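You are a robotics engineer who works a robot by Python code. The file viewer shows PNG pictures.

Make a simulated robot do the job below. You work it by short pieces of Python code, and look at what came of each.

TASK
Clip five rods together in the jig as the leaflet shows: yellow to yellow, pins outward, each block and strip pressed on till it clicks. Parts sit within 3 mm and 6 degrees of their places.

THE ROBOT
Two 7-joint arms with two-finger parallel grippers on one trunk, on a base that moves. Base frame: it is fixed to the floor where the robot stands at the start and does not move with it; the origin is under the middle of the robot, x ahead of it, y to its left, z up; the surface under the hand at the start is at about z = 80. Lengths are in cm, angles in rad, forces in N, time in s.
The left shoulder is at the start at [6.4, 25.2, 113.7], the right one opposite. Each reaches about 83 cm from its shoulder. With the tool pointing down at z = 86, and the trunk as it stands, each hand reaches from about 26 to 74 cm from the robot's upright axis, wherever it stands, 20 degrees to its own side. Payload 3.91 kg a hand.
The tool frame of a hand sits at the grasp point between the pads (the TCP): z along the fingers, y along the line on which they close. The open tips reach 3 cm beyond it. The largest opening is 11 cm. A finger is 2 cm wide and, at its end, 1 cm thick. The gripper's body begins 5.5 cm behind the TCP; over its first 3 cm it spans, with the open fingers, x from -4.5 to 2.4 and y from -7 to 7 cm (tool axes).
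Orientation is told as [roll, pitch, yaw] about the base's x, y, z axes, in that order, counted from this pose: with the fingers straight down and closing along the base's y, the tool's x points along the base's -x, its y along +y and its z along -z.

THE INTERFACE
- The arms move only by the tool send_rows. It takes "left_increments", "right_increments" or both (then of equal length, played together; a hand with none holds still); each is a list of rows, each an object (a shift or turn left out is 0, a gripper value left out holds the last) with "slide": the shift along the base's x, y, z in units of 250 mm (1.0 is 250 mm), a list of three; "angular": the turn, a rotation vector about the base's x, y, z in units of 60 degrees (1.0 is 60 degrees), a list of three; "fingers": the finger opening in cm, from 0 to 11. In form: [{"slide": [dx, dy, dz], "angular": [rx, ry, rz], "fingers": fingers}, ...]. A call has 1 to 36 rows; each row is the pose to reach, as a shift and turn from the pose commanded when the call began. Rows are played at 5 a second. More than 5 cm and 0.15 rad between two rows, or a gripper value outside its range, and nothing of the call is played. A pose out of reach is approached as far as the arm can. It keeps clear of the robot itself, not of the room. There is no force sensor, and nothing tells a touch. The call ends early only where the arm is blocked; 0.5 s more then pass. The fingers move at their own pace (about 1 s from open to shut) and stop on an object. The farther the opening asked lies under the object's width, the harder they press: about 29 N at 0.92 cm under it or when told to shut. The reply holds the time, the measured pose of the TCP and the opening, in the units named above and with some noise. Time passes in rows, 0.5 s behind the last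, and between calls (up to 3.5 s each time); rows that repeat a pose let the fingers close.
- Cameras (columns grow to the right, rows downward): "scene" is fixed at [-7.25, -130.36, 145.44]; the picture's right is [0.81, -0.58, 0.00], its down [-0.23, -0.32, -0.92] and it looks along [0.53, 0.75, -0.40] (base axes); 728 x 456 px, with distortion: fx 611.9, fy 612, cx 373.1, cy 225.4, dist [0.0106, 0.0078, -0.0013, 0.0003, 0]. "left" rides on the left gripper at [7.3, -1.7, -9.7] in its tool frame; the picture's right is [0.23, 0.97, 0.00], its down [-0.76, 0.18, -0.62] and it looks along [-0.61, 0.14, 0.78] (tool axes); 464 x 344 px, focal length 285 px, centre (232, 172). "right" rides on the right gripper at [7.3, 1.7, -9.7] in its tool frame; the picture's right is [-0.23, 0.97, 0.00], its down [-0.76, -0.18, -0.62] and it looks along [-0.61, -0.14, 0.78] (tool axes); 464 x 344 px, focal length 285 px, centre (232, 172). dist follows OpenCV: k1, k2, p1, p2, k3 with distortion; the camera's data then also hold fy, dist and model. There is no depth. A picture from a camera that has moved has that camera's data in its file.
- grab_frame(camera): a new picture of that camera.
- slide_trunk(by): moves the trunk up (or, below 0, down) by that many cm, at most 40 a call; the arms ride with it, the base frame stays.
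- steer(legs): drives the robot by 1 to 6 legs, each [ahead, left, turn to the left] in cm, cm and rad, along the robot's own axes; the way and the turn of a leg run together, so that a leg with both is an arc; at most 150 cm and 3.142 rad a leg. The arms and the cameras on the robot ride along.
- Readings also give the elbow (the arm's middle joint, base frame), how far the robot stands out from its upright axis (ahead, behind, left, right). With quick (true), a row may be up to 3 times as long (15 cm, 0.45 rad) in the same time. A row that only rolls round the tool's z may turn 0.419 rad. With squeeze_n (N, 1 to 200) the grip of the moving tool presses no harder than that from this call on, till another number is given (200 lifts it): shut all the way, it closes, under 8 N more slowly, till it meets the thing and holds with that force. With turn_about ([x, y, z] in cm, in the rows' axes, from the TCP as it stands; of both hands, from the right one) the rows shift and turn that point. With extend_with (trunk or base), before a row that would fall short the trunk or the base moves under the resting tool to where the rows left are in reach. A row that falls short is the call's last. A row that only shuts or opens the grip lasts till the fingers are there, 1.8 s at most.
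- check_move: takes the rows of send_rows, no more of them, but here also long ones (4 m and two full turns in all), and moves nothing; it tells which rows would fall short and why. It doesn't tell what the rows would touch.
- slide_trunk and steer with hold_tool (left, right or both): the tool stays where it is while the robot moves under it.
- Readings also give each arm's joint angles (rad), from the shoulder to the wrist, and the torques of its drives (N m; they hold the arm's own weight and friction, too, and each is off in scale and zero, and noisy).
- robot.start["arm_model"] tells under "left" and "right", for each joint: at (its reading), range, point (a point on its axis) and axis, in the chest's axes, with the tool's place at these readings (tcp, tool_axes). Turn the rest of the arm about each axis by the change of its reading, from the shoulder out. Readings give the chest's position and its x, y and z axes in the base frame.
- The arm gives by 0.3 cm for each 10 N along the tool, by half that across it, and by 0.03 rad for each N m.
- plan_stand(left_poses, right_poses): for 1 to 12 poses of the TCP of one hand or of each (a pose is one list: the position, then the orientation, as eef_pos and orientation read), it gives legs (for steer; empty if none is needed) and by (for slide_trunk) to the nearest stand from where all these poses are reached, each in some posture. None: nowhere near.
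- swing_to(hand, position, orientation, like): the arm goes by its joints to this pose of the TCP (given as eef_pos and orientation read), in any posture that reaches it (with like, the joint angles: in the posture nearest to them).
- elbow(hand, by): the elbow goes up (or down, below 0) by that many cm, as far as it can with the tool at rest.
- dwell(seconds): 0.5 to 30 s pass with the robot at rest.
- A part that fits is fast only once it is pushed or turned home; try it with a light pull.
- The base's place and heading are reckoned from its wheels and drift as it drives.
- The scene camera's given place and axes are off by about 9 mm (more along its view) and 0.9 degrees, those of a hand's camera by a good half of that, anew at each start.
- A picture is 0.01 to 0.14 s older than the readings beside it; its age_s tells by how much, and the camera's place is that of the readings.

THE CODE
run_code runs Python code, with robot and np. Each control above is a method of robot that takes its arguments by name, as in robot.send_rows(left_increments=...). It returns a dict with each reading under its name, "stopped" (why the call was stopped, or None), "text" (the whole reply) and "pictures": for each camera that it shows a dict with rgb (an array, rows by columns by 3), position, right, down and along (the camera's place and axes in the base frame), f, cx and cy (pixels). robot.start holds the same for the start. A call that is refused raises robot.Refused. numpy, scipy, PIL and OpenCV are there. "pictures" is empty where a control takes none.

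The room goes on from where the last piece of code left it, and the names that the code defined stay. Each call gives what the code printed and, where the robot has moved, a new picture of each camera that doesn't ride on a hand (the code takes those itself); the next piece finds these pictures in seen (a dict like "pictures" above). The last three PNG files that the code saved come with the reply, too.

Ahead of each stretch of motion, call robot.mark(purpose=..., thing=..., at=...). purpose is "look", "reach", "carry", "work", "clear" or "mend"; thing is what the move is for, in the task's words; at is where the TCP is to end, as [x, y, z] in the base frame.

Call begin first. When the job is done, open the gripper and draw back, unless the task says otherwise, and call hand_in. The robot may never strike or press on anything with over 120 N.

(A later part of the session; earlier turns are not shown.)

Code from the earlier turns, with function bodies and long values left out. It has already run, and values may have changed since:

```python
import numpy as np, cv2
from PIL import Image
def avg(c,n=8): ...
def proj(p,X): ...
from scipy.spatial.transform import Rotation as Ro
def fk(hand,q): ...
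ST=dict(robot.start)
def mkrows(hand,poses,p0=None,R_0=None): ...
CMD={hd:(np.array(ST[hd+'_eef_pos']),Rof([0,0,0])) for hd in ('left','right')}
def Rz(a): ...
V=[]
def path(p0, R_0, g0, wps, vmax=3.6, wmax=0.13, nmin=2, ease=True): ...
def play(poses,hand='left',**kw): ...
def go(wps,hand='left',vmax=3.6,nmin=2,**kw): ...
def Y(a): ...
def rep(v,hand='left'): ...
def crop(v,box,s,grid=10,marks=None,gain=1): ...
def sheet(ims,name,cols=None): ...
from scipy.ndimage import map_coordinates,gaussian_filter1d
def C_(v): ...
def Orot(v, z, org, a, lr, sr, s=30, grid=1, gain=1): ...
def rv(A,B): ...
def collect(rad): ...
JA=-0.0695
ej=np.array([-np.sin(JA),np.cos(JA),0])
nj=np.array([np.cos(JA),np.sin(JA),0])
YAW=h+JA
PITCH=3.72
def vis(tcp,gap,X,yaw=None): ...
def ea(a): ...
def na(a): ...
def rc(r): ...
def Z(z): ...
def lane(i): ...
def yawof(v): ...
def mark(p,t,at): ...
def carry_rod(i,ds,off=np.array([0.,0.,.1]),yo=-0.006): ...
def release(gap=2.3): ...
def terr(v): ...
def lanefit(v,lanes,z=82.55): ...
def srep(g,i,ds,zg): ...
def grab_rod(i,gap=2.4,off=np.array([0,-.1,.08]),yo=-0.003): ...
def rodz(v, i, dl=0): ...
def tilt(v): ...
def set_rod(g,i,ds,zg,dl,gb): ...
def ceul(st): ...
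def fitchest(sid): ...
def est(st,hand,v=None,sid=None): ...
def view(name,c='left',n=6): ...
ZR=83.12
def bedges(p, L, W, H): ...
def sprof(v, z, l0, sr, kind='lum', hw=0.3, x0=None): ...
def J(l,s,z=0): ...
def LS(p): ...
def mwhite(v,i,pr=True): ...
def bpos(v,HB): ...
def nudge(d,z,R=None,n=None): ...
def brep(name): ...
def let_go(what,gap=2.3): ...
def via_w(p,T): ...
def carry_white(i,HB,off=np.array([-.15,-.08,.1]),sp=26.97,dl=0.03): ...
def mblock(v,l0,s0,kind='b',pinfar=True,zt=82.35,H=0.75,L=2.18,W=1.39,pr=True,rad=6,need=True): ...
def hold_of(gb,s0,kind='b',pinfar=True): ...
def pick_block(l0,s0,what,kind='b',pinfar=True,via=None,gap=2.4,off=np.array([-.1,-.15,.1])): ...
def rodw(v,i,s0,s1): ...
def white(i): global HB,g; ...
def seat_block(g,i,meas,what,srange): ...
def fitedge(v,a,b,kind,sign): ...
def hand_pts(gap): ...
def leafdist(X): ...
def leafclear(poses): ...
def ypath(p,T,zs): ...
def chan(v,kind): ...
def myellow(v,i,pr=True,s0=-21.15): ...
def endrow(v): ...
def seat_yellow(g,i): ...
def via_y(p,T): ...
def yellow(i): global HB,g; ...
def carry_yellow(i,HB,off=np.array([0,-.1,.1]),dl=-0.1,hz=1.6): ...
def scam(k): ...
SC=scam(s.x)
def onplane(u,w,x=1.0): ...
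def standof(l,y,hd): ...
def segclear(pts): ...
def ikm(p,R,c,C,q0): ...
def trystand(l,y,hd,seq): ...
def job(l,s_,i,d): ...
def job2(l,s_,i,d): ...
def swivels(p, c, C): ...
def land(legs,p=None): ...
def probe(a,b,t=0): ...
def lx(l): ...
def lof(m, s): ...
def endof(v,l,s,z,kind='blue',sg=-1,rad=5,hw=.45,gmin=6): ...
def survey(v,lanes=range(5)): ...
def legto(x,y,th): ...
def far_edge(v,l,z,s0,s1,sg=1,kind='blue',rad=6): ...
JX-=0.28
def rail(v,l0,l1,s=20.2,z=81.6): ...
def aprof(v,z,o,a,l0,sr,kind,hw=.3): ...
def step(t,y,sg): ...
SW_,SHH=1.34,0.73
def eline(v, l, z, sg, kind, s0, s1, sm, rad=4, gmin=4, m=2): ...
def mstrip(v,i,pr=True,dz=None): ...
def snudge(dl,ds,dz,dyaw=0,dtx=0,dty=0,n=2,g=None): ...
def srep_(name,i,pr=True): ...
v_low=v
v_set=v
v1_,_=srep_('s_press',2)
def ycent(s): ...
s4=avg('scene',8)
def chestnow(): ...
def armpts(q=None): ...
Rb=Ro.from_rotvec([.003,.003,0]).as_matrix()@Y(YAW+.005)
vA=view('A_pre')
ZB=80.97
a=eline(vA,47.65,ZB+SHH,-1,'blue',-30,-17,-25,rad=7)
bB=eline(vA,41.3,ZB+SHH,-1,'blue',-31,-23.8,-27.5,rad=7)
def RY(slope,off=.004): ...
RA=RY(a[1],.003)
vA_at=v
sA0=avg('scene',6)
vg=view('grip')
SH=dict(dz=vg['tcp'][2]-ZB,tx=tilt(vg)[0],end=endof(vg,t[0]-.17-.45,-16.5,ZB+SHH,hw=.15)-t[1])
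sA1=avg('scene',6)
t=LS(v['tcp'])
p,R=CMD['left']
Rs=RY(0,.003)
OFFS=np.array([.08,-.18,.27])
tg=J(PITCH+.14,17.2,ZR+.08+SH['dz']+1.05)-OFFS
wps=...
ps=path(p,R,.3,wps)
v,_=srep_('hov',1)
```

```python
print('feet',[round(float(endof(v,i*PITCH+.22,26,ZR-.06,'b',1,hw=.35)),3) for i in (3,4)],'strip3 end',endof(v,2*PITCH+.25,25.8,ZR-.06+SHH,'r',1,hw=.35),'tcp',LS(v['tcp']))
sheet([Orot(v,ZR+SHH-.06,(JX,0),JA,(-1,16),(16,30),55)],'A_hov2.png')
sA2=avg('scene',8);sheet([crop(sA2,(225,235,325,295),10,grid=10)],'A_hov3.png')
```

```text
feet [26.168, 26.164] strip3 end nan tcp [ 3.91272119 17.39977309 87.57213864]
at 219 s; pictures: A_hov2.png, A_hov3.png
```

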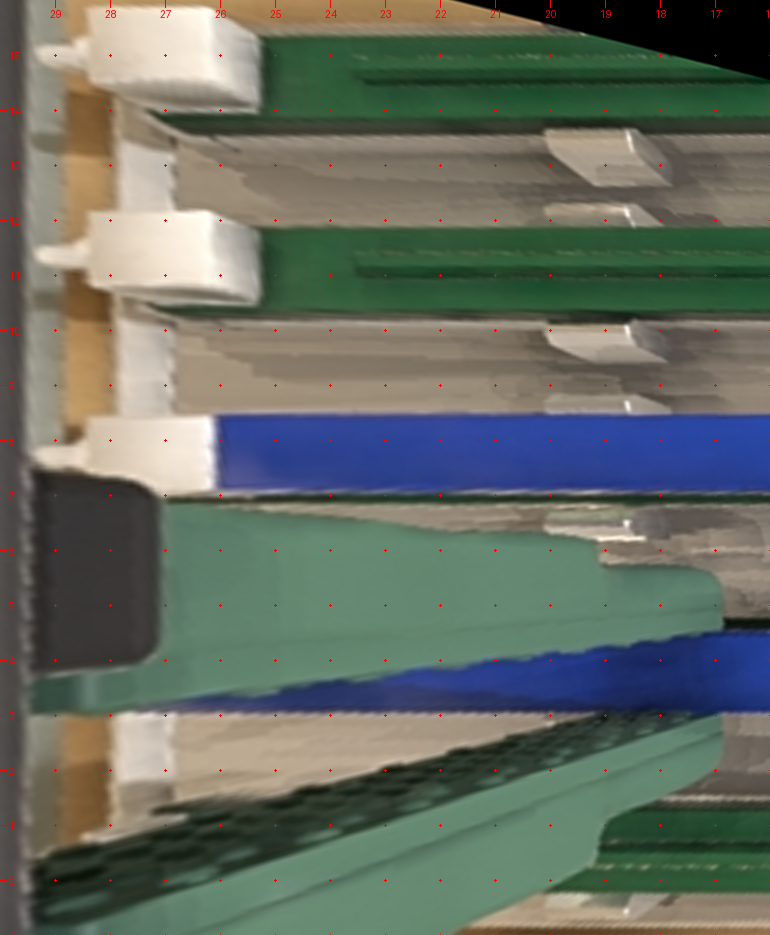

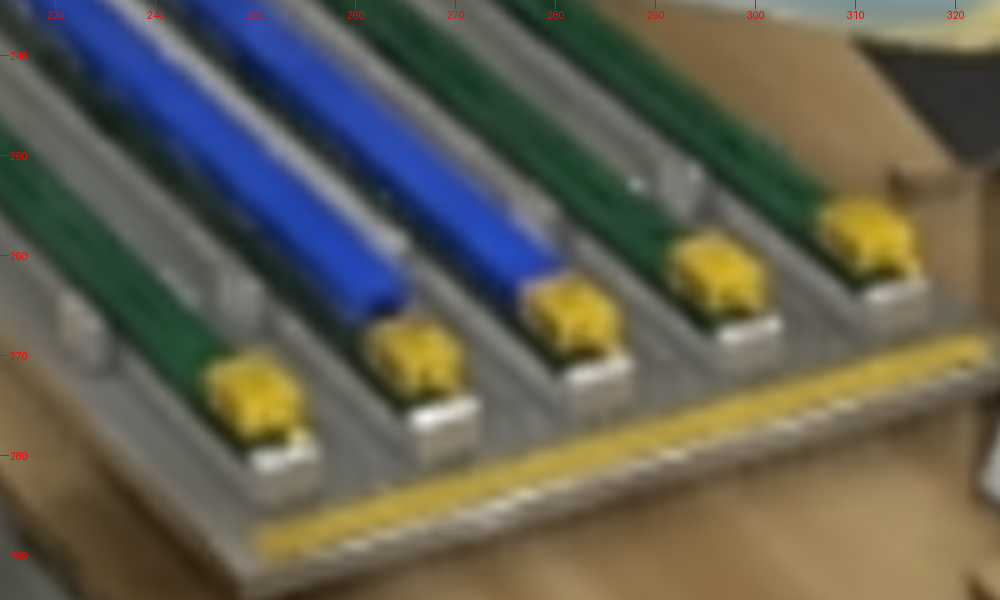

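```python
def feet(v,lanes,off,z=ZR-.04): return np.nanmean([endof(v,i*PITCH+off,26.1,z,'b',1,hw=.35) for i in lanes])
def align(v,i,refs,lanes_f=None):
    a,b,out=mstrip(v,i,False);o=np.array([x for x in out if x[0] in refs])
    k=np.polyfit(o[:,0],o[:,1],1);ks=np.polyfit(o[:,0],o[:,2],1);off=np.polyval(k,i)
    dl=i*PITCH+off-(a[0]+SW_/2);dy=a[1]-np.polyval(ks,i-.15)
    hc=C_(v)['position'][2]-ZR;zt=ZR+k[0]/PITCH*hc
    under=v['tcp'][2]-SH['dz']-zt
    ds=np.nan
    if lanes_f: ds=feet(v,lanes_f,off,zt)-.17-(LS(v['tcp'])[1]+SH['end'])
    print('   to go: dl %.3f ds %.3f dyaw %.4f | under %.2f (by reading %.2f)'%(dl,ds,dy,under,v['tcp'][2]-SH['dz']-ZR),'tilt',tilt(v).round(4),'err',terr(v).round(2))
    return dl,ds,dy,under
align(v,1,(0,3,4),(3,4))
snudge(.03,.08,-.6,dyaw=0,dtx=-.002,n=3)
v=view('s_low');d=align(v,1,(0,3,4),(3,4))
sA3=avg('scene',8);sheet([crop(sA3,(225,235,325,295),9,grid=10),crop(v,(0,0,330,280),2)],'A_low.png')
```

```text
to go: dl 0.038 ds 0.098 dyaw 0.0007 | under 1.17 (by reading 1.11) tilt [0.0011 0.0001] err [0.15 0.02 0.25]
   to go: dl 0.049 ds 0.075 dyaw -0.0026 | under 0.93 (by reading 0.90) tilt [ 0.005  -0.0074] err [0.09 0.05 0.64]
at 220 s; pictures: scene, A_low.png
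```

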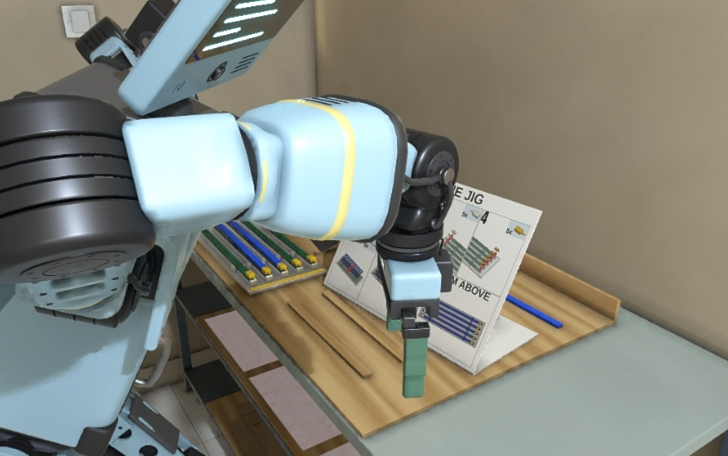

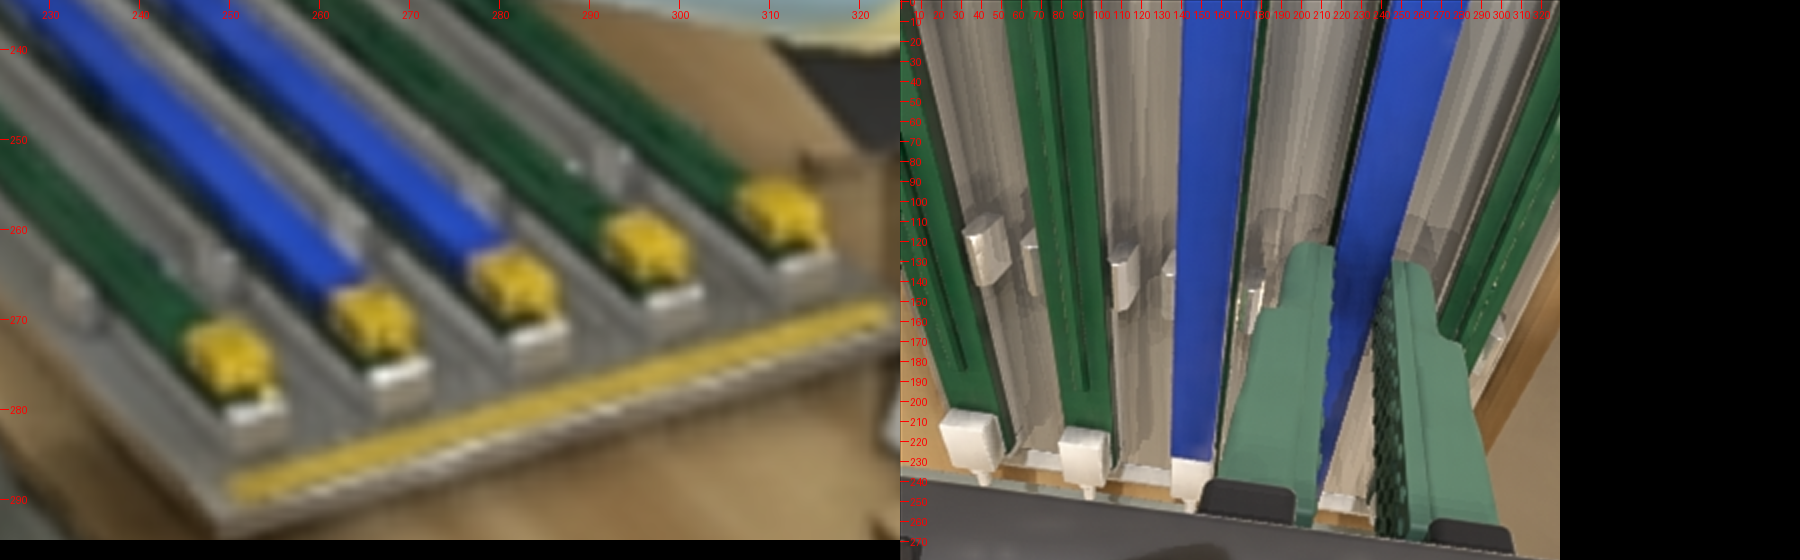

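```python
for x in V[-2:]: print(x['name'],x['st']['left_joint angles'],x['st']['left_joint torques'],x['st']['left_eef_pos'],x['st']['left_orientation'],x['st']['left_elbow'])
def jac(q):
    c,C=chestnow();p0,R0_,_,_=fk('left',q);Jm=np.zeros((6,7))
    for i in range(7):
        d=np.zeros(7);d[i]=1e-4;p1,R1,_,_=fk('left',q+d);Jm[:3,i]=C@(p1-p0)/1e-4/100;Jm[3:,i]=C@rv(R1,R0_)/1e-4
    return Jm
def wrench(v0,v1):
    q=np.array(v1['st']['left_joint angles']);dt=np.array(v1['st']['left_joint torques'])-v0['st']['left_joint torques'];Jm=jac(q)
    return dt.round(2),np.linalg.lstsq(Jm[:3].T,-dt,rcond=None)[0].round(1),Jm[2].round(2)
print(wrench(V[-2],V[-1]));print(wrench(v_low,v_set));print(wrench(v_low,v1_))
sheet([crop(V[-2],(180,150,260,270),8),crop(V[-1],(180,150,260,270),8)],'A_low2.png')
```

```text
hov [1.274, 2.389, -1.787, 1.887, -1.124, 0.731, -1.869] [-5.6, 11.74, 5.02, -2.65, -0.03, 0.05, -0.05] [48.09, 17.06, 87.54] [0.0, -0.001, 1.497] [27.68, 9.64, 128.66]
s_low [1.276, 2.386, -1.796, 1.885, -1.129, 0.716, -1.868] [-5.05, 9.22, 2.61, -0.62, 0.06, 0.18, -0.01] [48.12, 17.01, 87.28] [-0.007, -0.005, 1.5] [28.11, 9.72, 128.24]
(array([ 0.55, -2.52, -2.41,  2.03,  0.09,  0.13,  0.04]), array([1.6, 2. , 8.4]), array([-0.03,  0.29,  0.2 , -0.11, -0.  , -0.  ,  0.  ]))
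(array([-0.39, -1.32, -1.07, -1.72, -0.4 , -0.21, -0.11]), array([-3.4, -3.1,  9.8]), array([ 0.07,  0.2 ,  0.21, -0.02,  0.  ,  0.  , -0.  ]))
(array([-1.35, -6.21, -5.96,  0.15, -0.15, -0.53, -0.01]), array([-2.5, -0. , 31.2]), array([ 0.07,  0.2 ,  0.21, -0.02,  0.  , -0.  , -0.  ]))
at 220 s; pictures: A_low2.png
```

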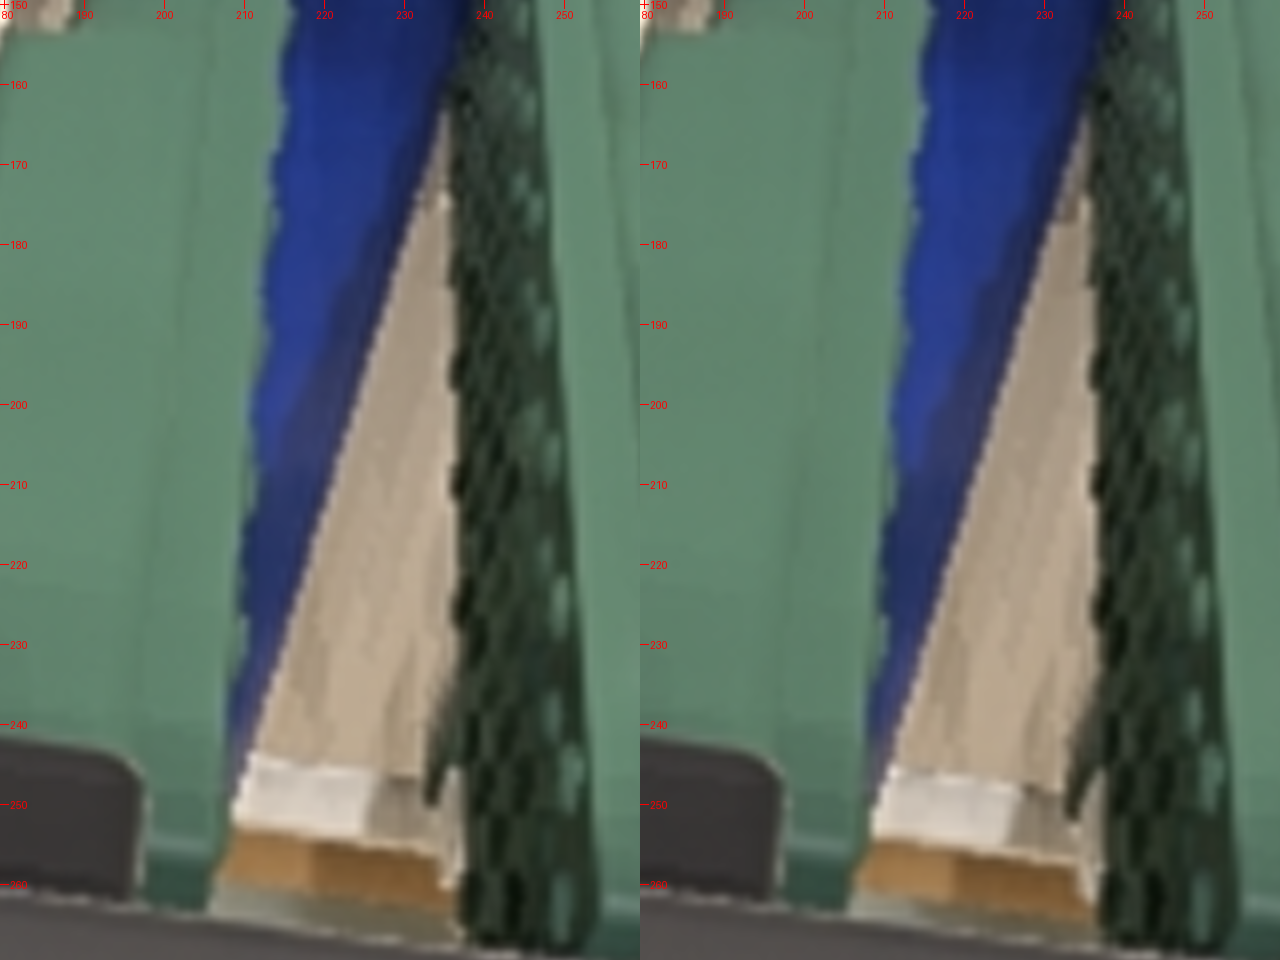

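```python
snudge(.04,.06,-.42,dyaw=-.002,dtx=-.006,dty=.005,n=3)
v=view('s_low');d=align(v,1,(0,3,4),(3,4));print(wrench(V[-2],V[-1]))
sA4=avg('scene',8);sheet([crop(sA4,(225,235,325,295),9,grid=10),crop(v,(0,0,330,280),2)],'A_low3.png')
```

```text
to go: dl 0.031 ds 0.064 dyaw -0.0026 | under 0.94 (by reading 0.85) tilt [-0.0018  0.002 ] err [0.05 0.01 1.01]
(array([ 0.29, -3.75, -0.39,  0.21, -0.04, -0.36,  0.1 ]), array([-3.7, -1.4, 10.9]), array([-0.03,  0.29,  0.2 , -0.11,  0.  ,  0.  , -0.  ]))
at 221 s; pictures: scene, A_low3.png
```

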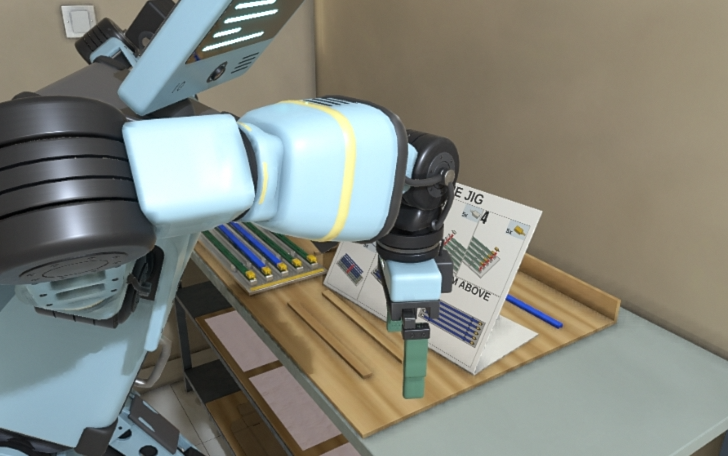

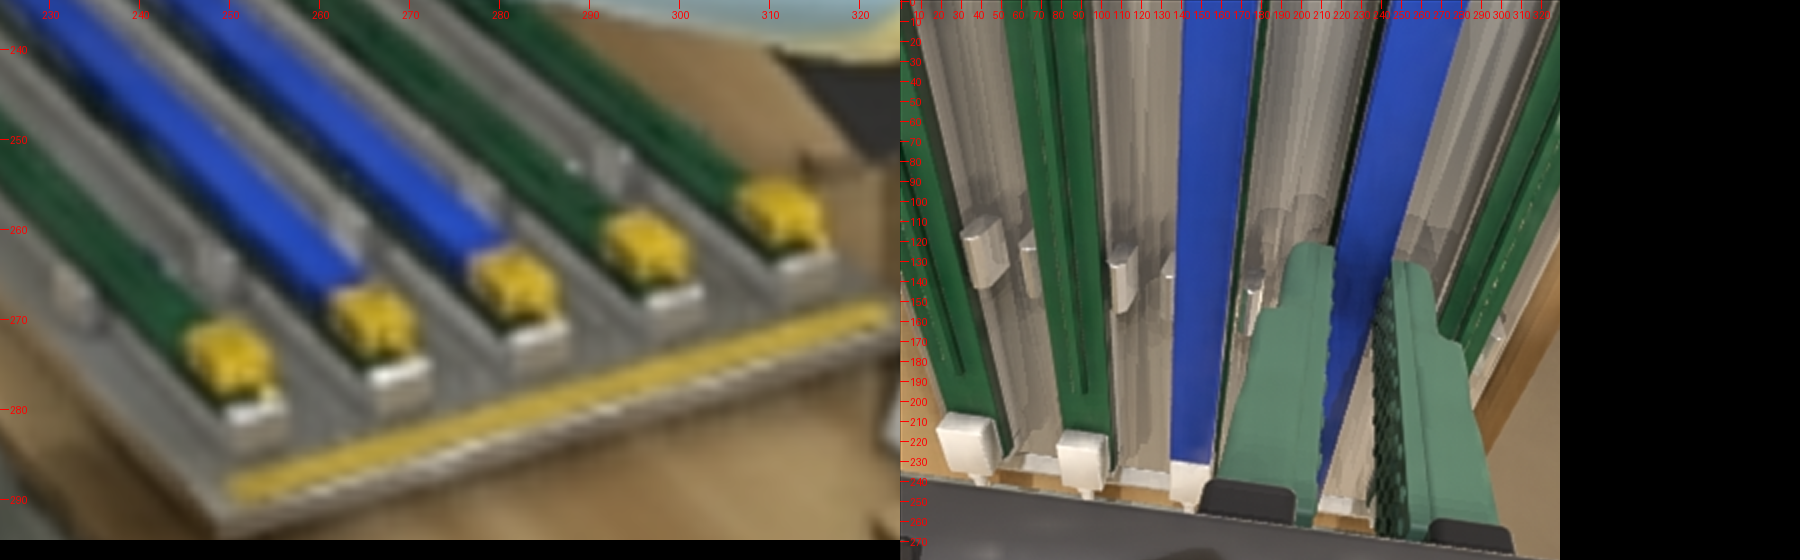

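```python
print({k:x for k,x in SC.items() if k!='rgb'})
def sedge(s,l,sr,z=ZR+SHH):
    # offsets of a strip's upper outline in the scene picture, as height, at places along it
    c=dict(SC);out=[]
    for s_ in sr:
        zz=np.arange(-1.0,2.2,.02);X=np.array([[J(l+.67,s_+e,z+d) for e in np.arange(-1.5,1.5,.1)] for d in zz]);uv=proj(c,X)
        y=map_coordinates(chan(s,'blue'),[uv[...,1],uv[...,0]],order=1).mean(1);g_=-gaussian_filter1d(y,4,order=1,mode='nearest')
        out.append(round(float(zz[np.argmax(g_)]),2))
    return out
sr_=[-18,-15,-12,-9,-6,-3,0,3,6]
for nm,s in (('hov',sA2),('low',sA3),('low2',sA4)):
    print(nm,sedge(s,PITCH+.2,sr_))
print('ref ',sedge(sA4,2*PITCH+.2,sr_))
sheet([crop(s,(195,215,295,285),7,grid=10) for s in (sA2,sA3,sA4,s4)],'A_low4.png',2)
```

```text
{'position': array([  -8.08616255, -129.11667904,  144.75571328]), 'right': array([ 0.79409877, -0.60778085,  0.00720146]), 'down': array([-0.23374684, -0.31624226, -0.91941337]), 'along': array([ 0.56111807,  0.72839297, -0.39319051]), 'f': 611.9, 'cx': 373.1, 'cy': 225.4, 'fy': 612.0, 'dist': array([ 0.0106,  0.0078, -0.0013,  0.0003,  0.    ]), 'model': 'radial', 'age_s': 0.069}
hov [0.82, 0.8, 0.8, 0.86, 0.8, 0.88, 0.86, 0.9, 0.72]
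low [0.26, 0.22, 0.3, 0.36, 0.32, 0.44, 0.48, 0.52, 0.44]
low2 [0.26, 0.2, 0.28, 0.34, 0.34, 0.44, 0.48, 0.52, 0.34]
ref  [0.22, 0.12, 0.14, 0.16, 0.14, 0.2, 0.18, 0.18, 0.02]
at 221 s; pictures: A_low4.png
```

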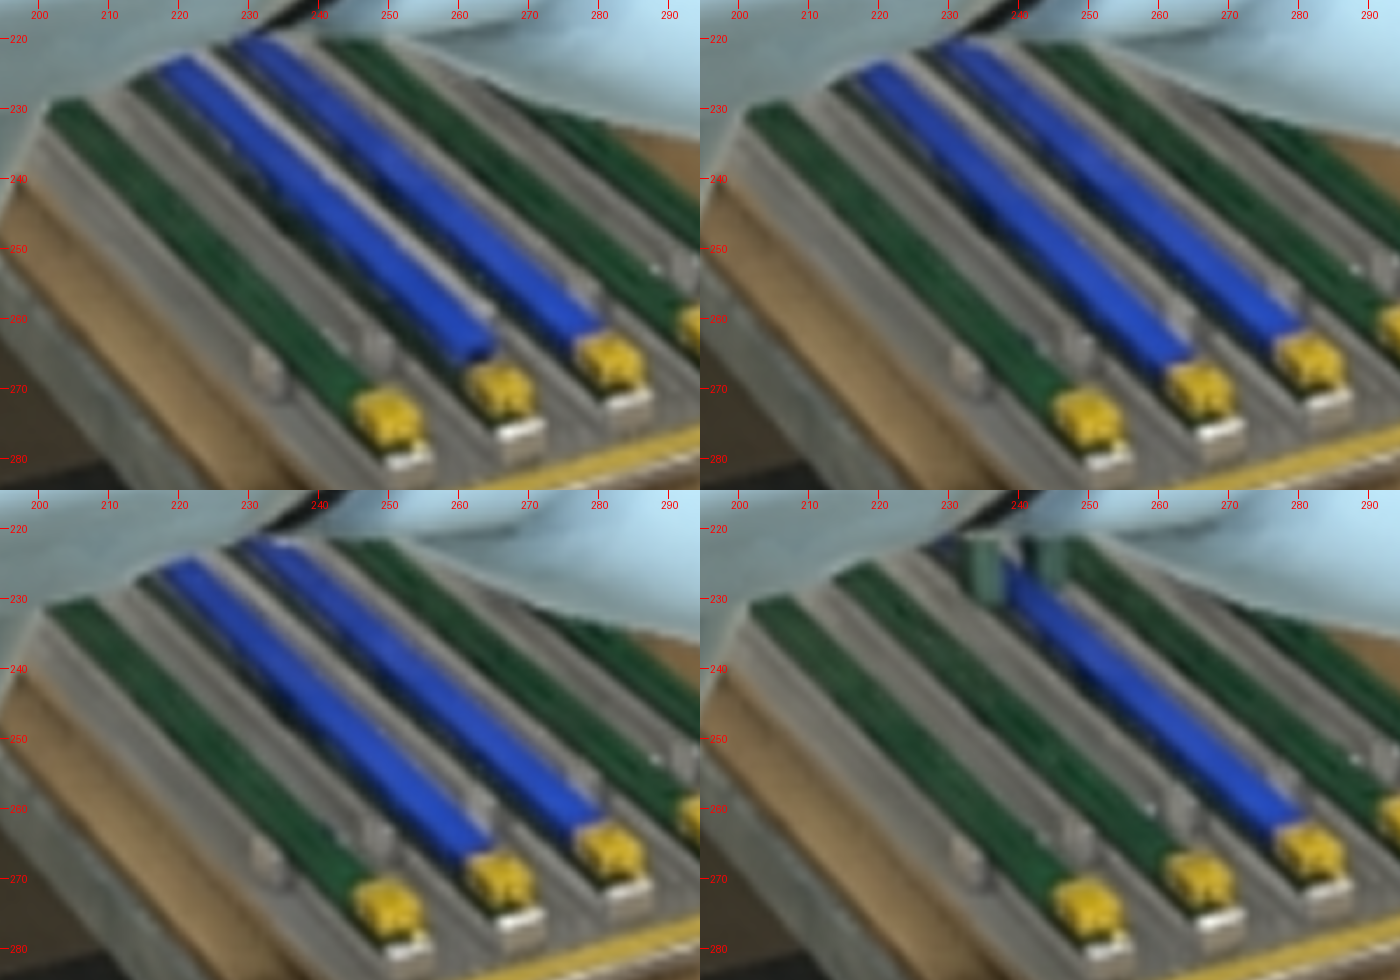

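```python
SH['dz']=3.44;SH['end']=8.64
mark('mend','blue strip',J(PITCH+.25,17.2,ZR+SH['dz']))
p,R=CMD['left'];q=p-.30*ej
play([(p+Z(.7)-.05*ej,R,None),(q+Z(.8),R,None),(q+Z(.45),R,None),(q+Z(.1),R,None),(q+Z(-.1),R,None)])
v=view('s_low');d=align(v,1,(0,3,4),(3,4));print(LS(v['tcp']),wrench(V[-4],V[-1]))
sA5=avg('scene',8);print(np.round(np.array(sedge(sA5,PITCH+.2,sr_))-sedge(sA5,2*PITCH+.2,sr_),2))
sheet([crop(sA5,(225,235,325,295),9,grid=10),crop(v,(0,0,330,280),2)],'A_low5.png')
```

```text
to go: dl -0.004 ds 0.195 dyaw 0.0001 | under 0.21 (by reading 0.14) tilt [-0.0168  0.0049] err [0.09 0.   0.49]
[ 3.92298603 17.22428694 86.69752604] (array([-0.29, -0.71, -0.27,  0.59, -0.28, -0.25,  0.1 ]), array([0.1, 0.4, 1.9]), array([-0.03,  0.29,  0.2 , -0.11,  0.  ,  0.  , -0.  ]))
[0.08 0.14 0.12 0.08 0.12 0.06 0.04 0.02 0.04]
at 222 s; pictures: scene, A_low5.png
```

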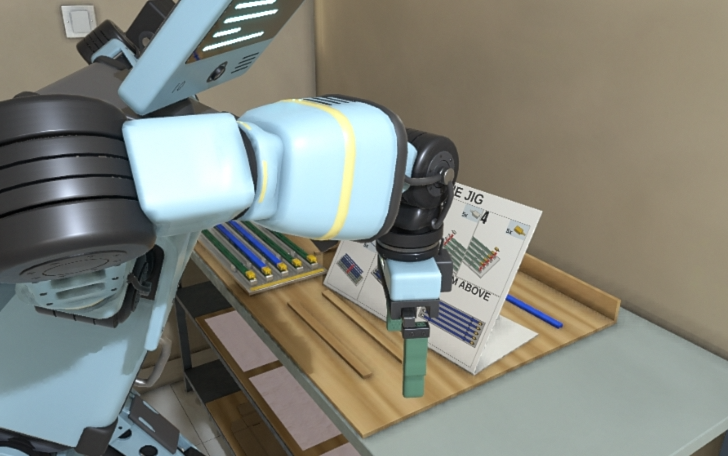

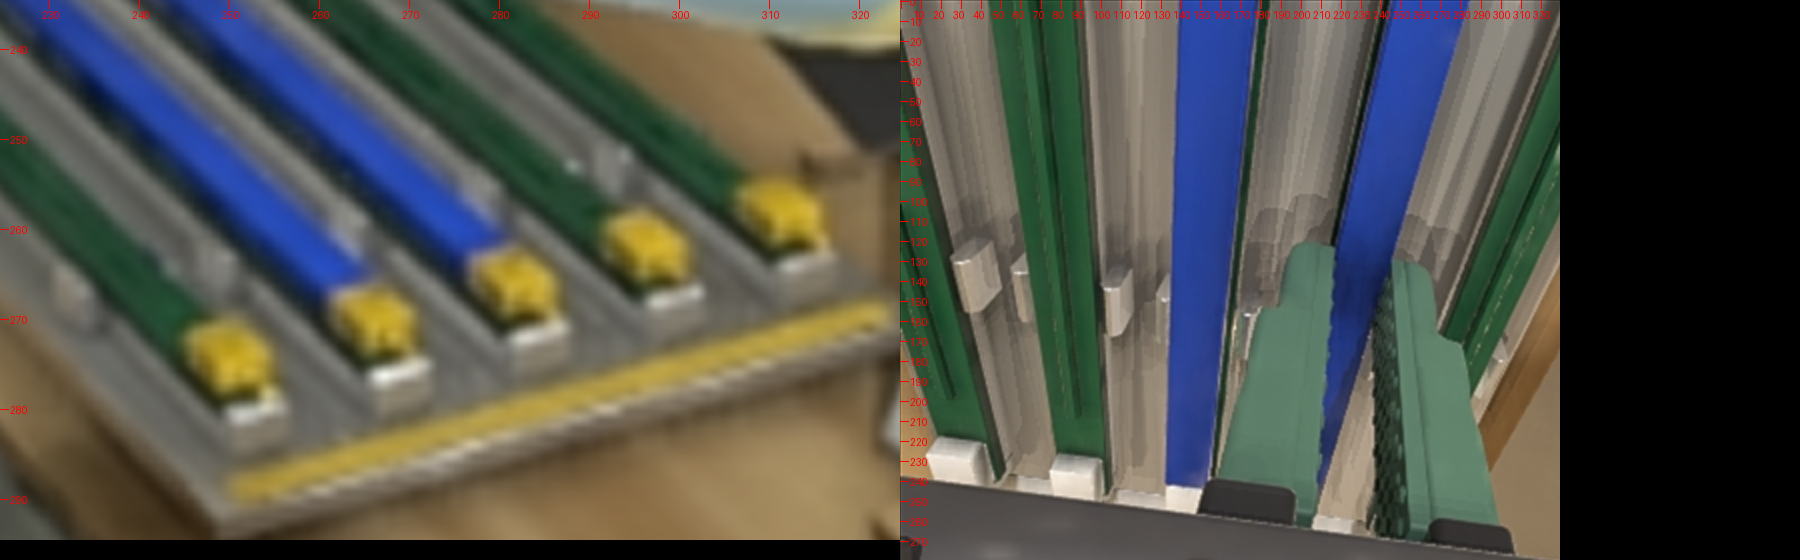

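```python
mark('work','blue strip',J(PITCH+.2,17.2,ZR+SH['dz']))
vA5=v
snudge(0,0,-.85,n=3)
v1_=view('s_press');d=align(v1_,1,(0,3,4),(3,4));print(LS(v1_['tcp']),wrench(vA5,v1_))
sA6=avg('scene',8);print(np.round(np.array(sedge(sA6,PITCH+.2,sr_))-sedge(sA6,2*PITCH+.2,sr_),2));print((ycent(sA6)-ycent(s4)).round(2).tolist())
sheet([crop(sA6,(225,235,325,295),9,grid=10),crop(v1_,(0,0,330,280),2)],'A_press.png')
```

```text
to go: dl -0.003 ds 0.245 dyaw 0.0005 | under 0.18 (by reading 0.06) tilt [-0.0066  0.0014] err [0.05 0.05 1.27]
[ 3.88765357 17.26401853 86.61987802] (array([ 0.98, -6.71, -3.89,  2.3 ,  0.09, -0.08,  0.02]), array([-1.1,  0.1, 22.4]), array([-0.03,  0.29,  0.2 , -0.11,  0.  ,  0.  , -0.  ]))
[0.1  0.14 0.14 0.08 0.08 0.04 0.06 0.   0.12]
[[0.0, 0.08], [0.14, 0.09], [-0.03, -0.01], [-0.02, -0.01], [-0.0, 0.0]]
at 223 s; pictures: scene, A_press.png
```

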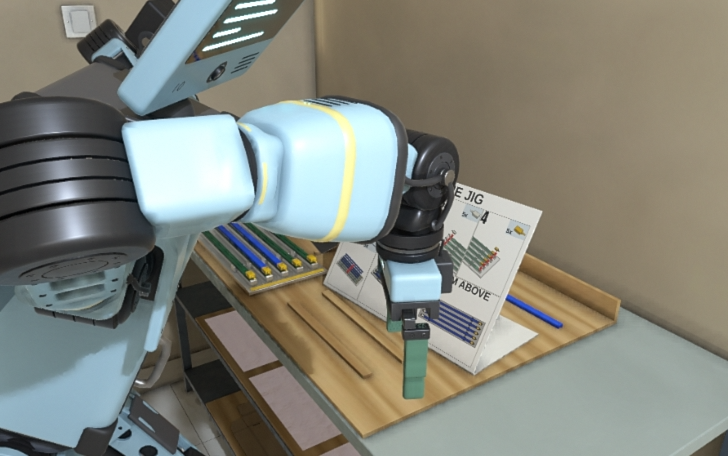

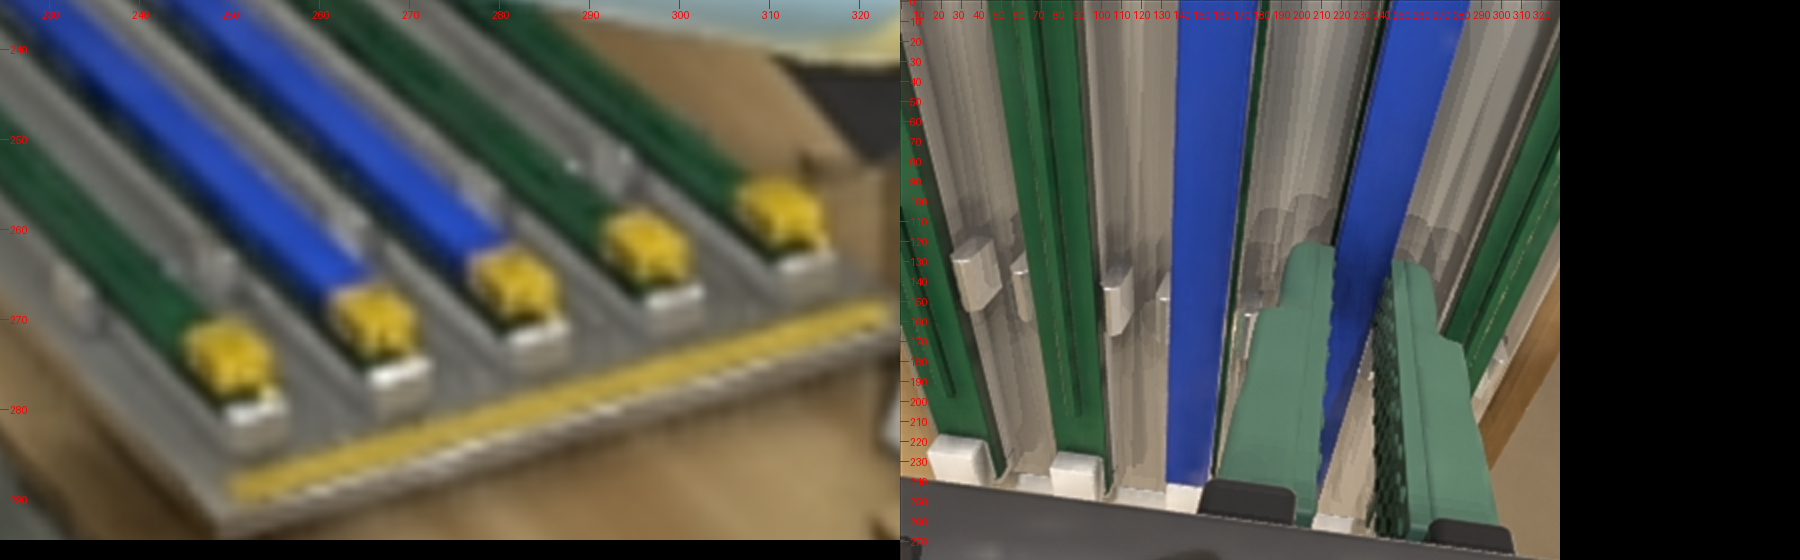

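```python
snudge(0,0,1.27-.2+.45,dtx=-.004,n=3)
v2_=view('s_pull');d=align(v2_,1,(0,3,4),(3,4));print(LS(v2_['tcp']))
sA7=avg('scene',8);print(np.round(np.array(sedge(sA7,PITCH+.2,sr_))-sedge(sA7,2*PITCH+.2,sr_),2));print((ycent(sA7)-ycent(sA6)).round(2).tolist())
sheet([crop(sA6,(195,215,295,285),8,grid=0),crop(sA7,(195,215,295,285),8,grid=0),crop(v1_,(190,20,290,90),8),crop(v2_,(190,20,290,90),8)],'A_pull.png',2)
```

```text
to go: dl -0.172 ds 0.136 dyaw 0.0024 | under 0.68 (by reading 0.63) tilt [-0.0085  0.0029] err [ 0.25 -0.02  0.32]
[ 4.08895606 17.21062265 87.19456076]
[0.78 0.78 0.78 0.72 0.76 0.74 0.72 0.68 0.52]
[[-0.01, 0.02], [0.38, -2.58], [0.02, 0.0], [0.0, -0.02], [0.04, 0.01]]
at 224 s; pictures: scene, A_pull.png
```

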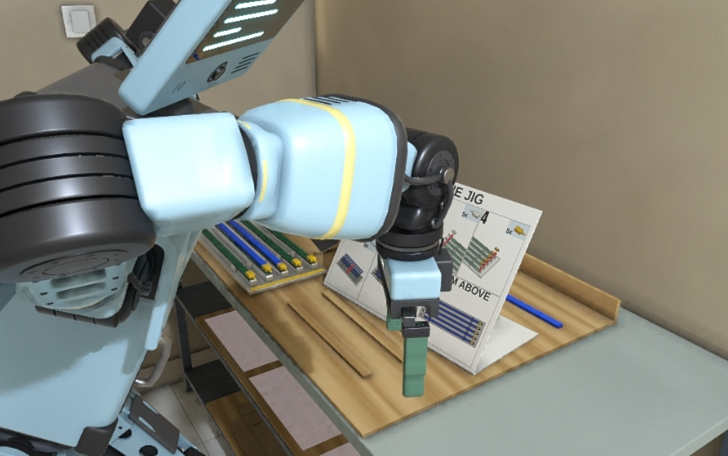

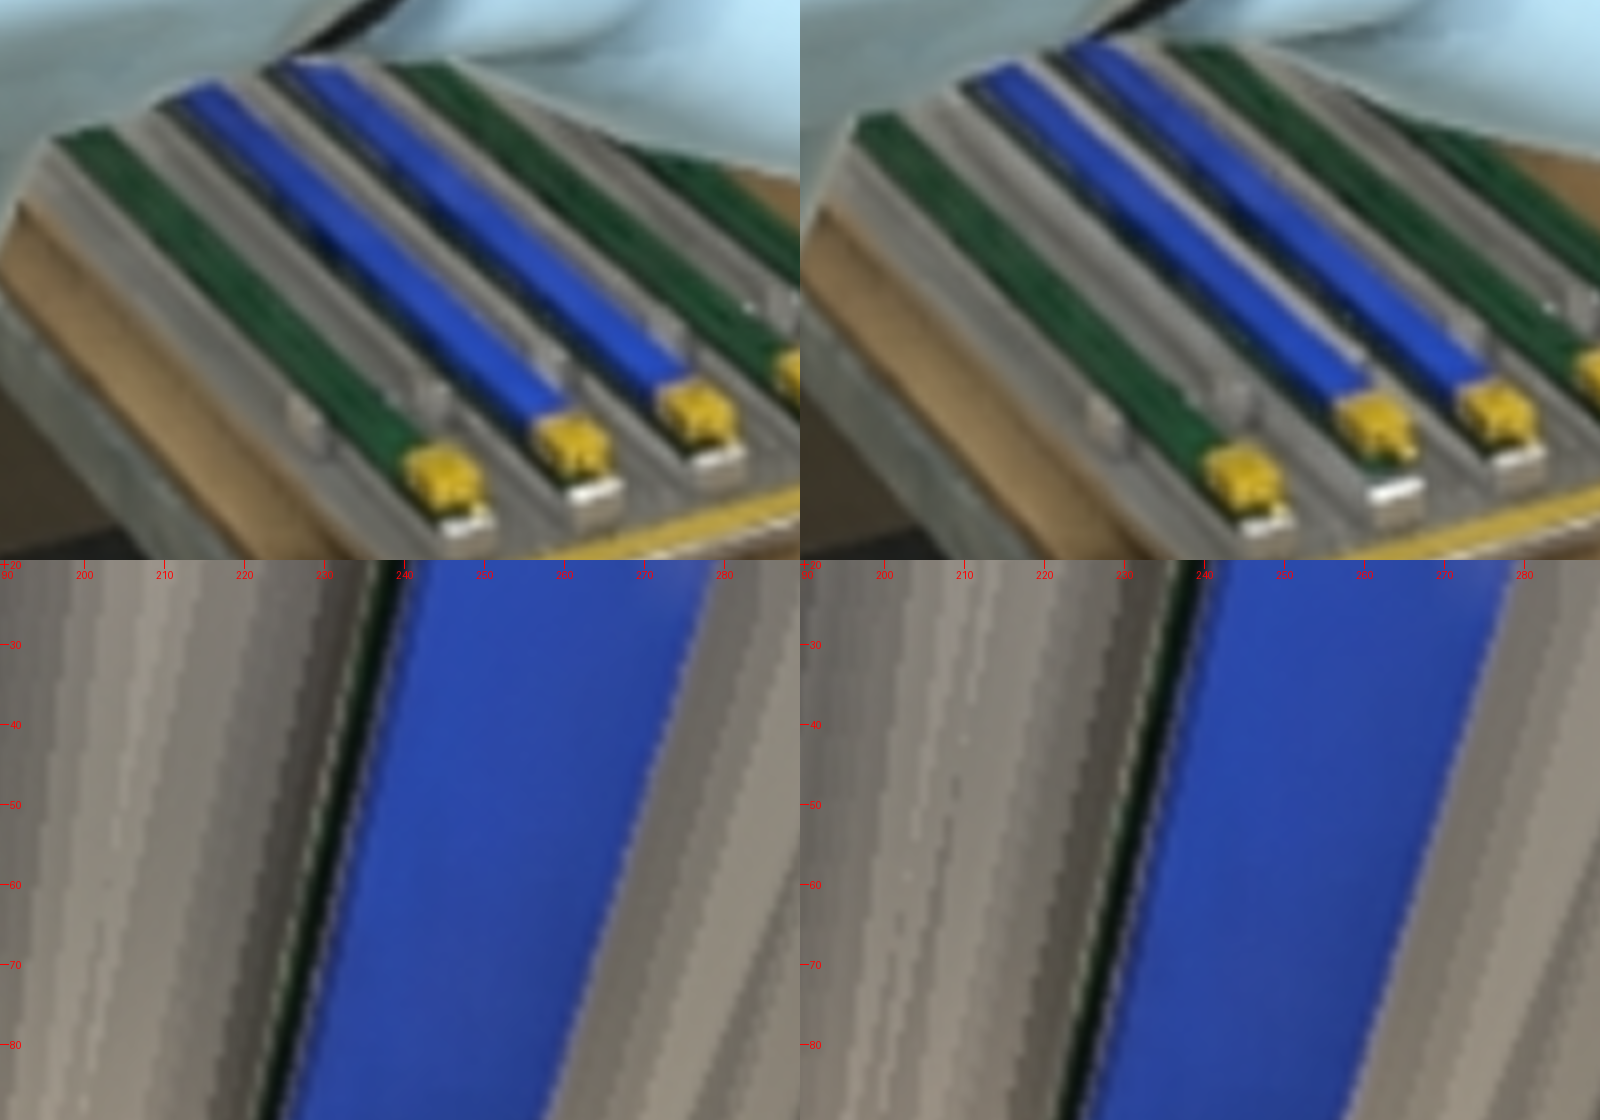

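```python
snudge(-.07,0,-.98,dtx=.002,n=3)
v=view('s_down');d=align(v,1,(0,3,4),(3,4));print(LS(v['tcp']))
sA8=avg('scene',8);print((ycent(sA8)-ycent(sA6)).round(2).tolist())
print(fitchest(2)[1])
# forearm clearance for the next strip, from the posture the arm chose at the last one
c,C=chestnow();qA=np.array(vg['st']['left_joint angles'])
for s in (-27,-28,-29,-31.7):
    q=qA.copy();l=41.37+.67-.046*(s+27.5)
    for f in np.linspace(0,1,5)[1:]: q,e,room,pts=ikm(J(48.27,-25,84.3)*(1-f)+f*J(l,s,84.3),RY(-.046),c,C,q)
    print(s,'err %.2f'%e,q.round(2),'elb',pts[3].round(1),'axis clear %.1f'%segclear(pts))
```

```text
to go: dl 0.065 ds 0.238 dyaw 0.0009 | under 0.20 (by reading 0.07) tilt [-0.0119  0.0033] err [ 0.11 -0.01  0.74]
[ 3.88145977 17.21564102 86.63368574]
[[0.01, 0.01], [-0.44, 0.16], [-0.0, 0.0], [-0.0, -0.01], [0.04, 0.01]]
[0.04537743 0.04039025 0.03472166]
-27 err 0.00 [ 1.48  0.87 -0.92  1.21 -1.97  1.63 -0.83] elb [ 59.  -10.7 102.7] axis clear 8.9
-28 err 0.00 [ 1.49  0.84 -0.92  1.2  -1.98  1.64 -0.82] elb [ 59.2 -11.4 102.6] axis clear 8.3
-29 err 0.00 [ 1.5   0.82 -0.93  1.19 -1.99  1.64 -0.81] elb [ 59.4 -12.2 102.6] axis clear 7.7
-31.7 err 0.00 [ 1.52  0.76 -0.94  1.16 -2.01  1.65 -0.78] elb [ 59.8 -14.3 102.4] axis clear 6.1
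at 225 s; pictures: scene
```

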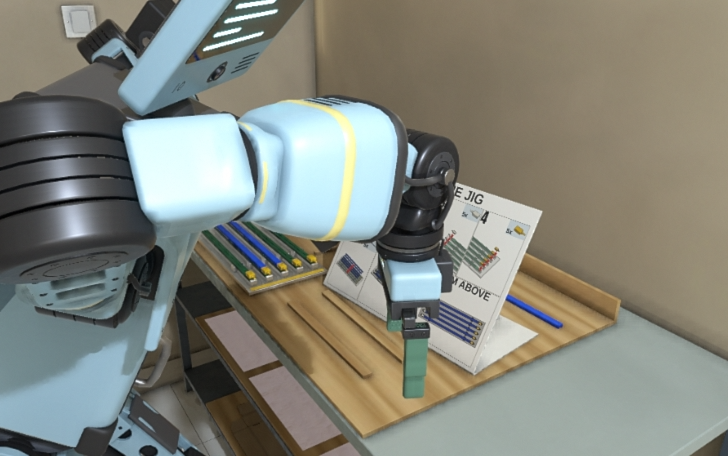

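```python
p,R=CMD['left'];RB=RY(bB[1],.004)
lB=lambda s: bB[0]+.67+bB[1]*(s+27.5)
tg=J(lB(-26.9),-26.9,ZB+3.33)-[.18,0,.33]
wps=[(p+Z(2.6),R,2.3),(J(14,13,91),Rb,2.4),(J(34,-6,91.5),RB,2.5),(tg+[0,4,5.5],RB,2.5),(tg+Z(2.4),RB,2.5)]
ps=path(p+Z(.3),R,2.3,wps);print(leafclear(ps),len(ps),robot.check_move(left_increments=mkrows('left',ps))['text'][:200])
t_=robot.check_move(left_increments=mkrows('left',[(ps[-1][0],RB,None),(np.array([80.,3,89]),Rs,None),(np.array([62.,17,89]),Rs,None),(J(0.2,22.4,87.5),Rs,None),(J(0.2,22.4,85.3),Rs,None)]))['text'];print(t_[:300])
mark('clear','blue strip',p+Z(2.6));play([(p+Z(.3),R,2.3)])
mark('reach','blue strip',tg);play(ps)
vB=view('B_pre');rep(vB);print(LS(vB['tcp']),'arm axis to leaflet %.1f'%segclear(armpts()))
t=LS(vB['tcp']);eB=eline(vB,lB(t[1])-.67,ZB+SHH,-1,'blue',-34,-23.8,t[1],rad=9);print(eB,endof(vB,41.8,-23.3,ZB+SHH,hw=.3))
Image.fromarray(vB['rgb']).resize((1392,1032),Image.LANCZOS).save('B_pre.png')
```

```text
10.342556736410558 21 every row is in reach
every row is in reach
B_pre tcp [ 83.2  -29.93  86.49] [-0.0036 -0.      1.5463] err [ 0.26 -0.18  0.12] [-0.0041 -0.0066 -0.0052] read-cam [-0.02 -0.04 -0.05] gap 2.43 t 230.0 
   q [1.389, 0.805, -0.667, 1.246, -2.122, 1.773, -0.871] tau [18.28, 7.23, 7.01, 4.26, -0.02, -0.07, -0.04] elb [58.69, -11.38, 100.67] chest [14.45, -40.94, 114.49]
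[ 42.10088028 -27.07183395  86.4874549 ] arm axis to leaflet 8.2
(np.float64(41.323819349252545), np.float64(-0.04503872808012025), 17) -23.303958117330442
at 230 s; pictures: scene, B_pre.png
```

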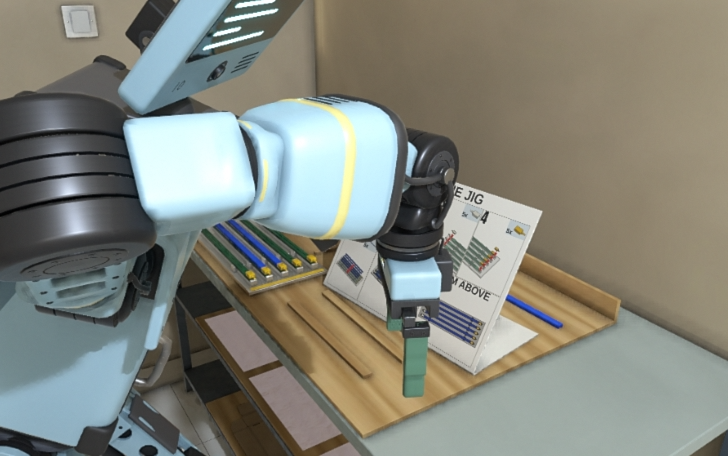

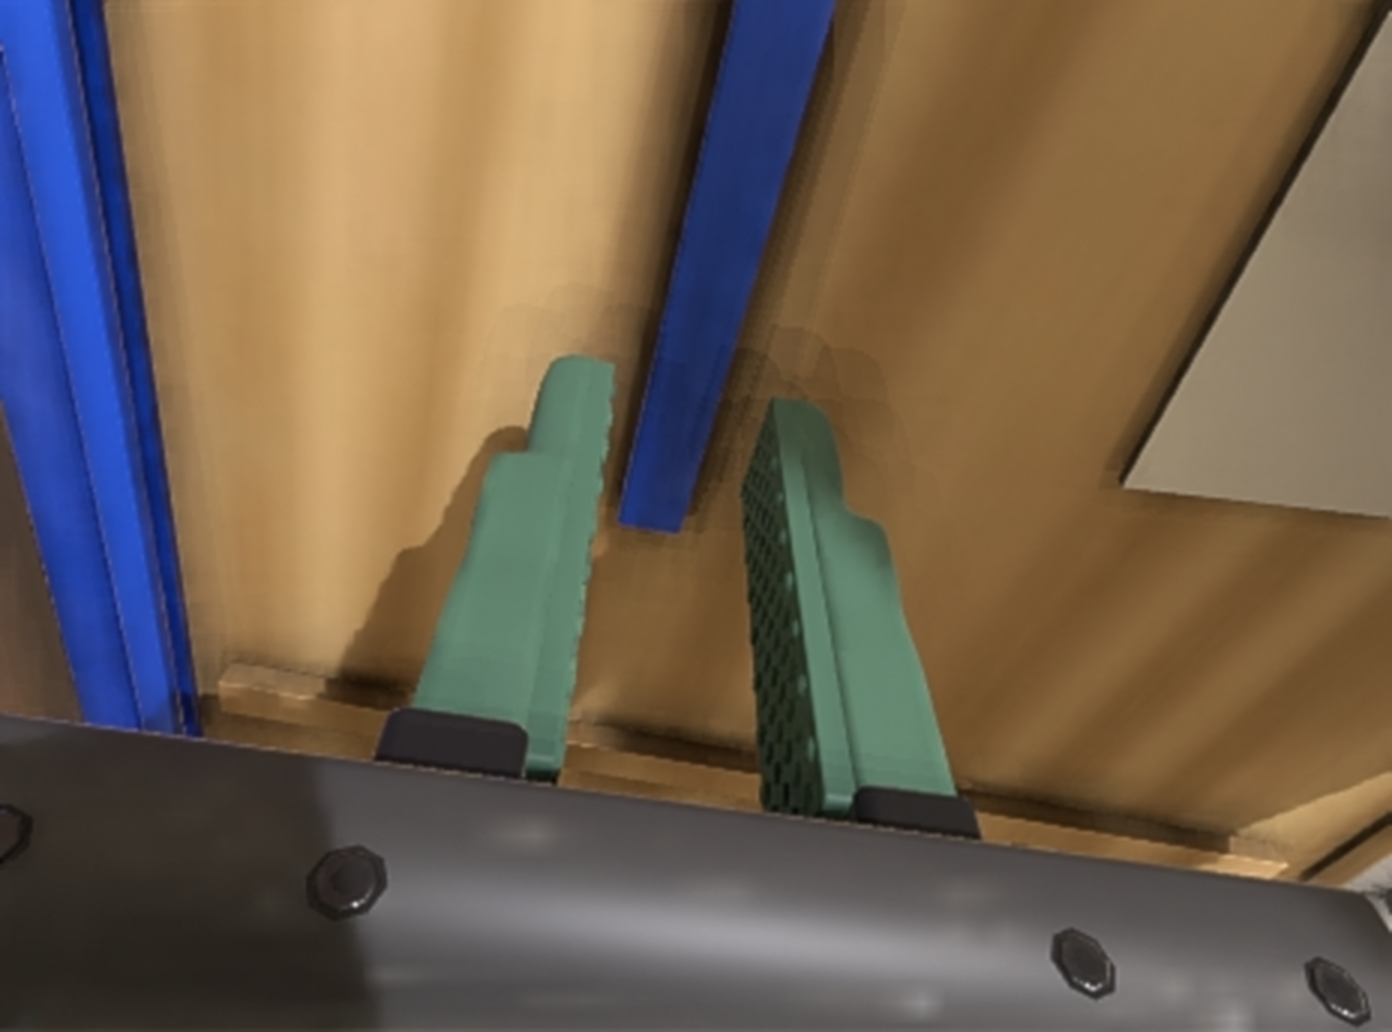

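```python
ZB=80.87
p,R=CMD['left'];q=p-.09*nj+.15*ej-Z(2.3);R2=Ro.from_rotvec([0,.003,0]).as_matrix()@R
go([(q,R2,2.3)],nmin=3)
v=view('B_at');rep(v);t=LS(v['tcp']);print(t,'arm %.1f'%segclear(armpts()))
e=eline(v,t[0]-.67,ZB+SHH,-1,'blue',-34,-23.8,t[1],rad=9);print(e[0]+.67-t[0],JA-e[1]-yawof(v),'end',endof(v,41.8,-23.3,ZB+SHH,hw=.3,rad=7),'from above',endof(vB,41.8,-23.3,ZB+SHH,hw=.3),endof(vA,41.85,-23.3,ZB+SHH),endof(vA_at,41.85,-23.3,ZB+SHH))
vB_at=v
if abs(e[0]+.67-t[0])<.2 and abs(t[2]-84.24)<.15:
    play([(q,R2,1.7),(q,R2,.3),(q,R2,.3)])
    vg=view('grip');rep(vg);t=LS(vg['tcp'])
    e=eline(vg,t[0]-.67,ZB+SHH,-1,'blue',-34,-23.8,t[1],rad=9);print(e[0]+.67-t[0],JA-e[1]-yawof(vg))
    SH=dict(dz=vg['tcp'][2]-ZB,tx=tilt(vg)[0],end=endof(vg,t[0]-.16-.25,-23.3,ZB+SHH,hw=.3,rad=7)-t[1]);print(SH)
    crop(vg,(130,60,330,260),5).save('B_grip.png')
```

```text
B_at tcp [ 83.17 -29.58  84.32] [-0.0032 -0.0001  1.5474] err [0.3  0.02 0.25] [-0.0039 -0.0092 -0.004 ] read-cam [-0.03 -0.05 -0.05] gap 2.34 t 231.5 
   q [1.356, 0.805, -0.675, 1.23, -2.128, 1.726, -0.88] tau [18.79, 6.73, 6.72, 4.02, -0.12, -0.01, 0.01] elb [58.59, -11.28, 100.2] chest [14.46, -40.95, 114.49]
[ 42.03931926 -26.7235215   84.31543223] arm 9.0
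-0.03564429309275141 -9.54684249119056e-05 end -23.134362283786768 from above -23.220560236198875 -23.21658770272437 -23.160582132530767
grip tcp [ 83.14 -29.67  84.3 ] [-0.003   0.0003  1.5467] err [ 0.27 -0.08  0.23] [-0.0044 -0.0089 -0.0048] read-cam [-0.    0.04 -0.03] gap 1.27 t 232.7 
   q [1.356, 0.803, -0.675, 1.23, -2.128, 1.726, -0.88] tau [18.49, 7.22, 6.7, 4.15, -0.13, -0.02, 0.02] elb [58.59, -11.28, 100.2] chest [14.46, -40.94, 114.49]
-0.01338242711878479 0.00023036636999403115
{'dz': np.float64(3.425055313592381), 'tx': np.float64(-0.00039532207443376463), 'end': np.float64(nan)}
at 233 s; pictures: scene, B_grip.png
```

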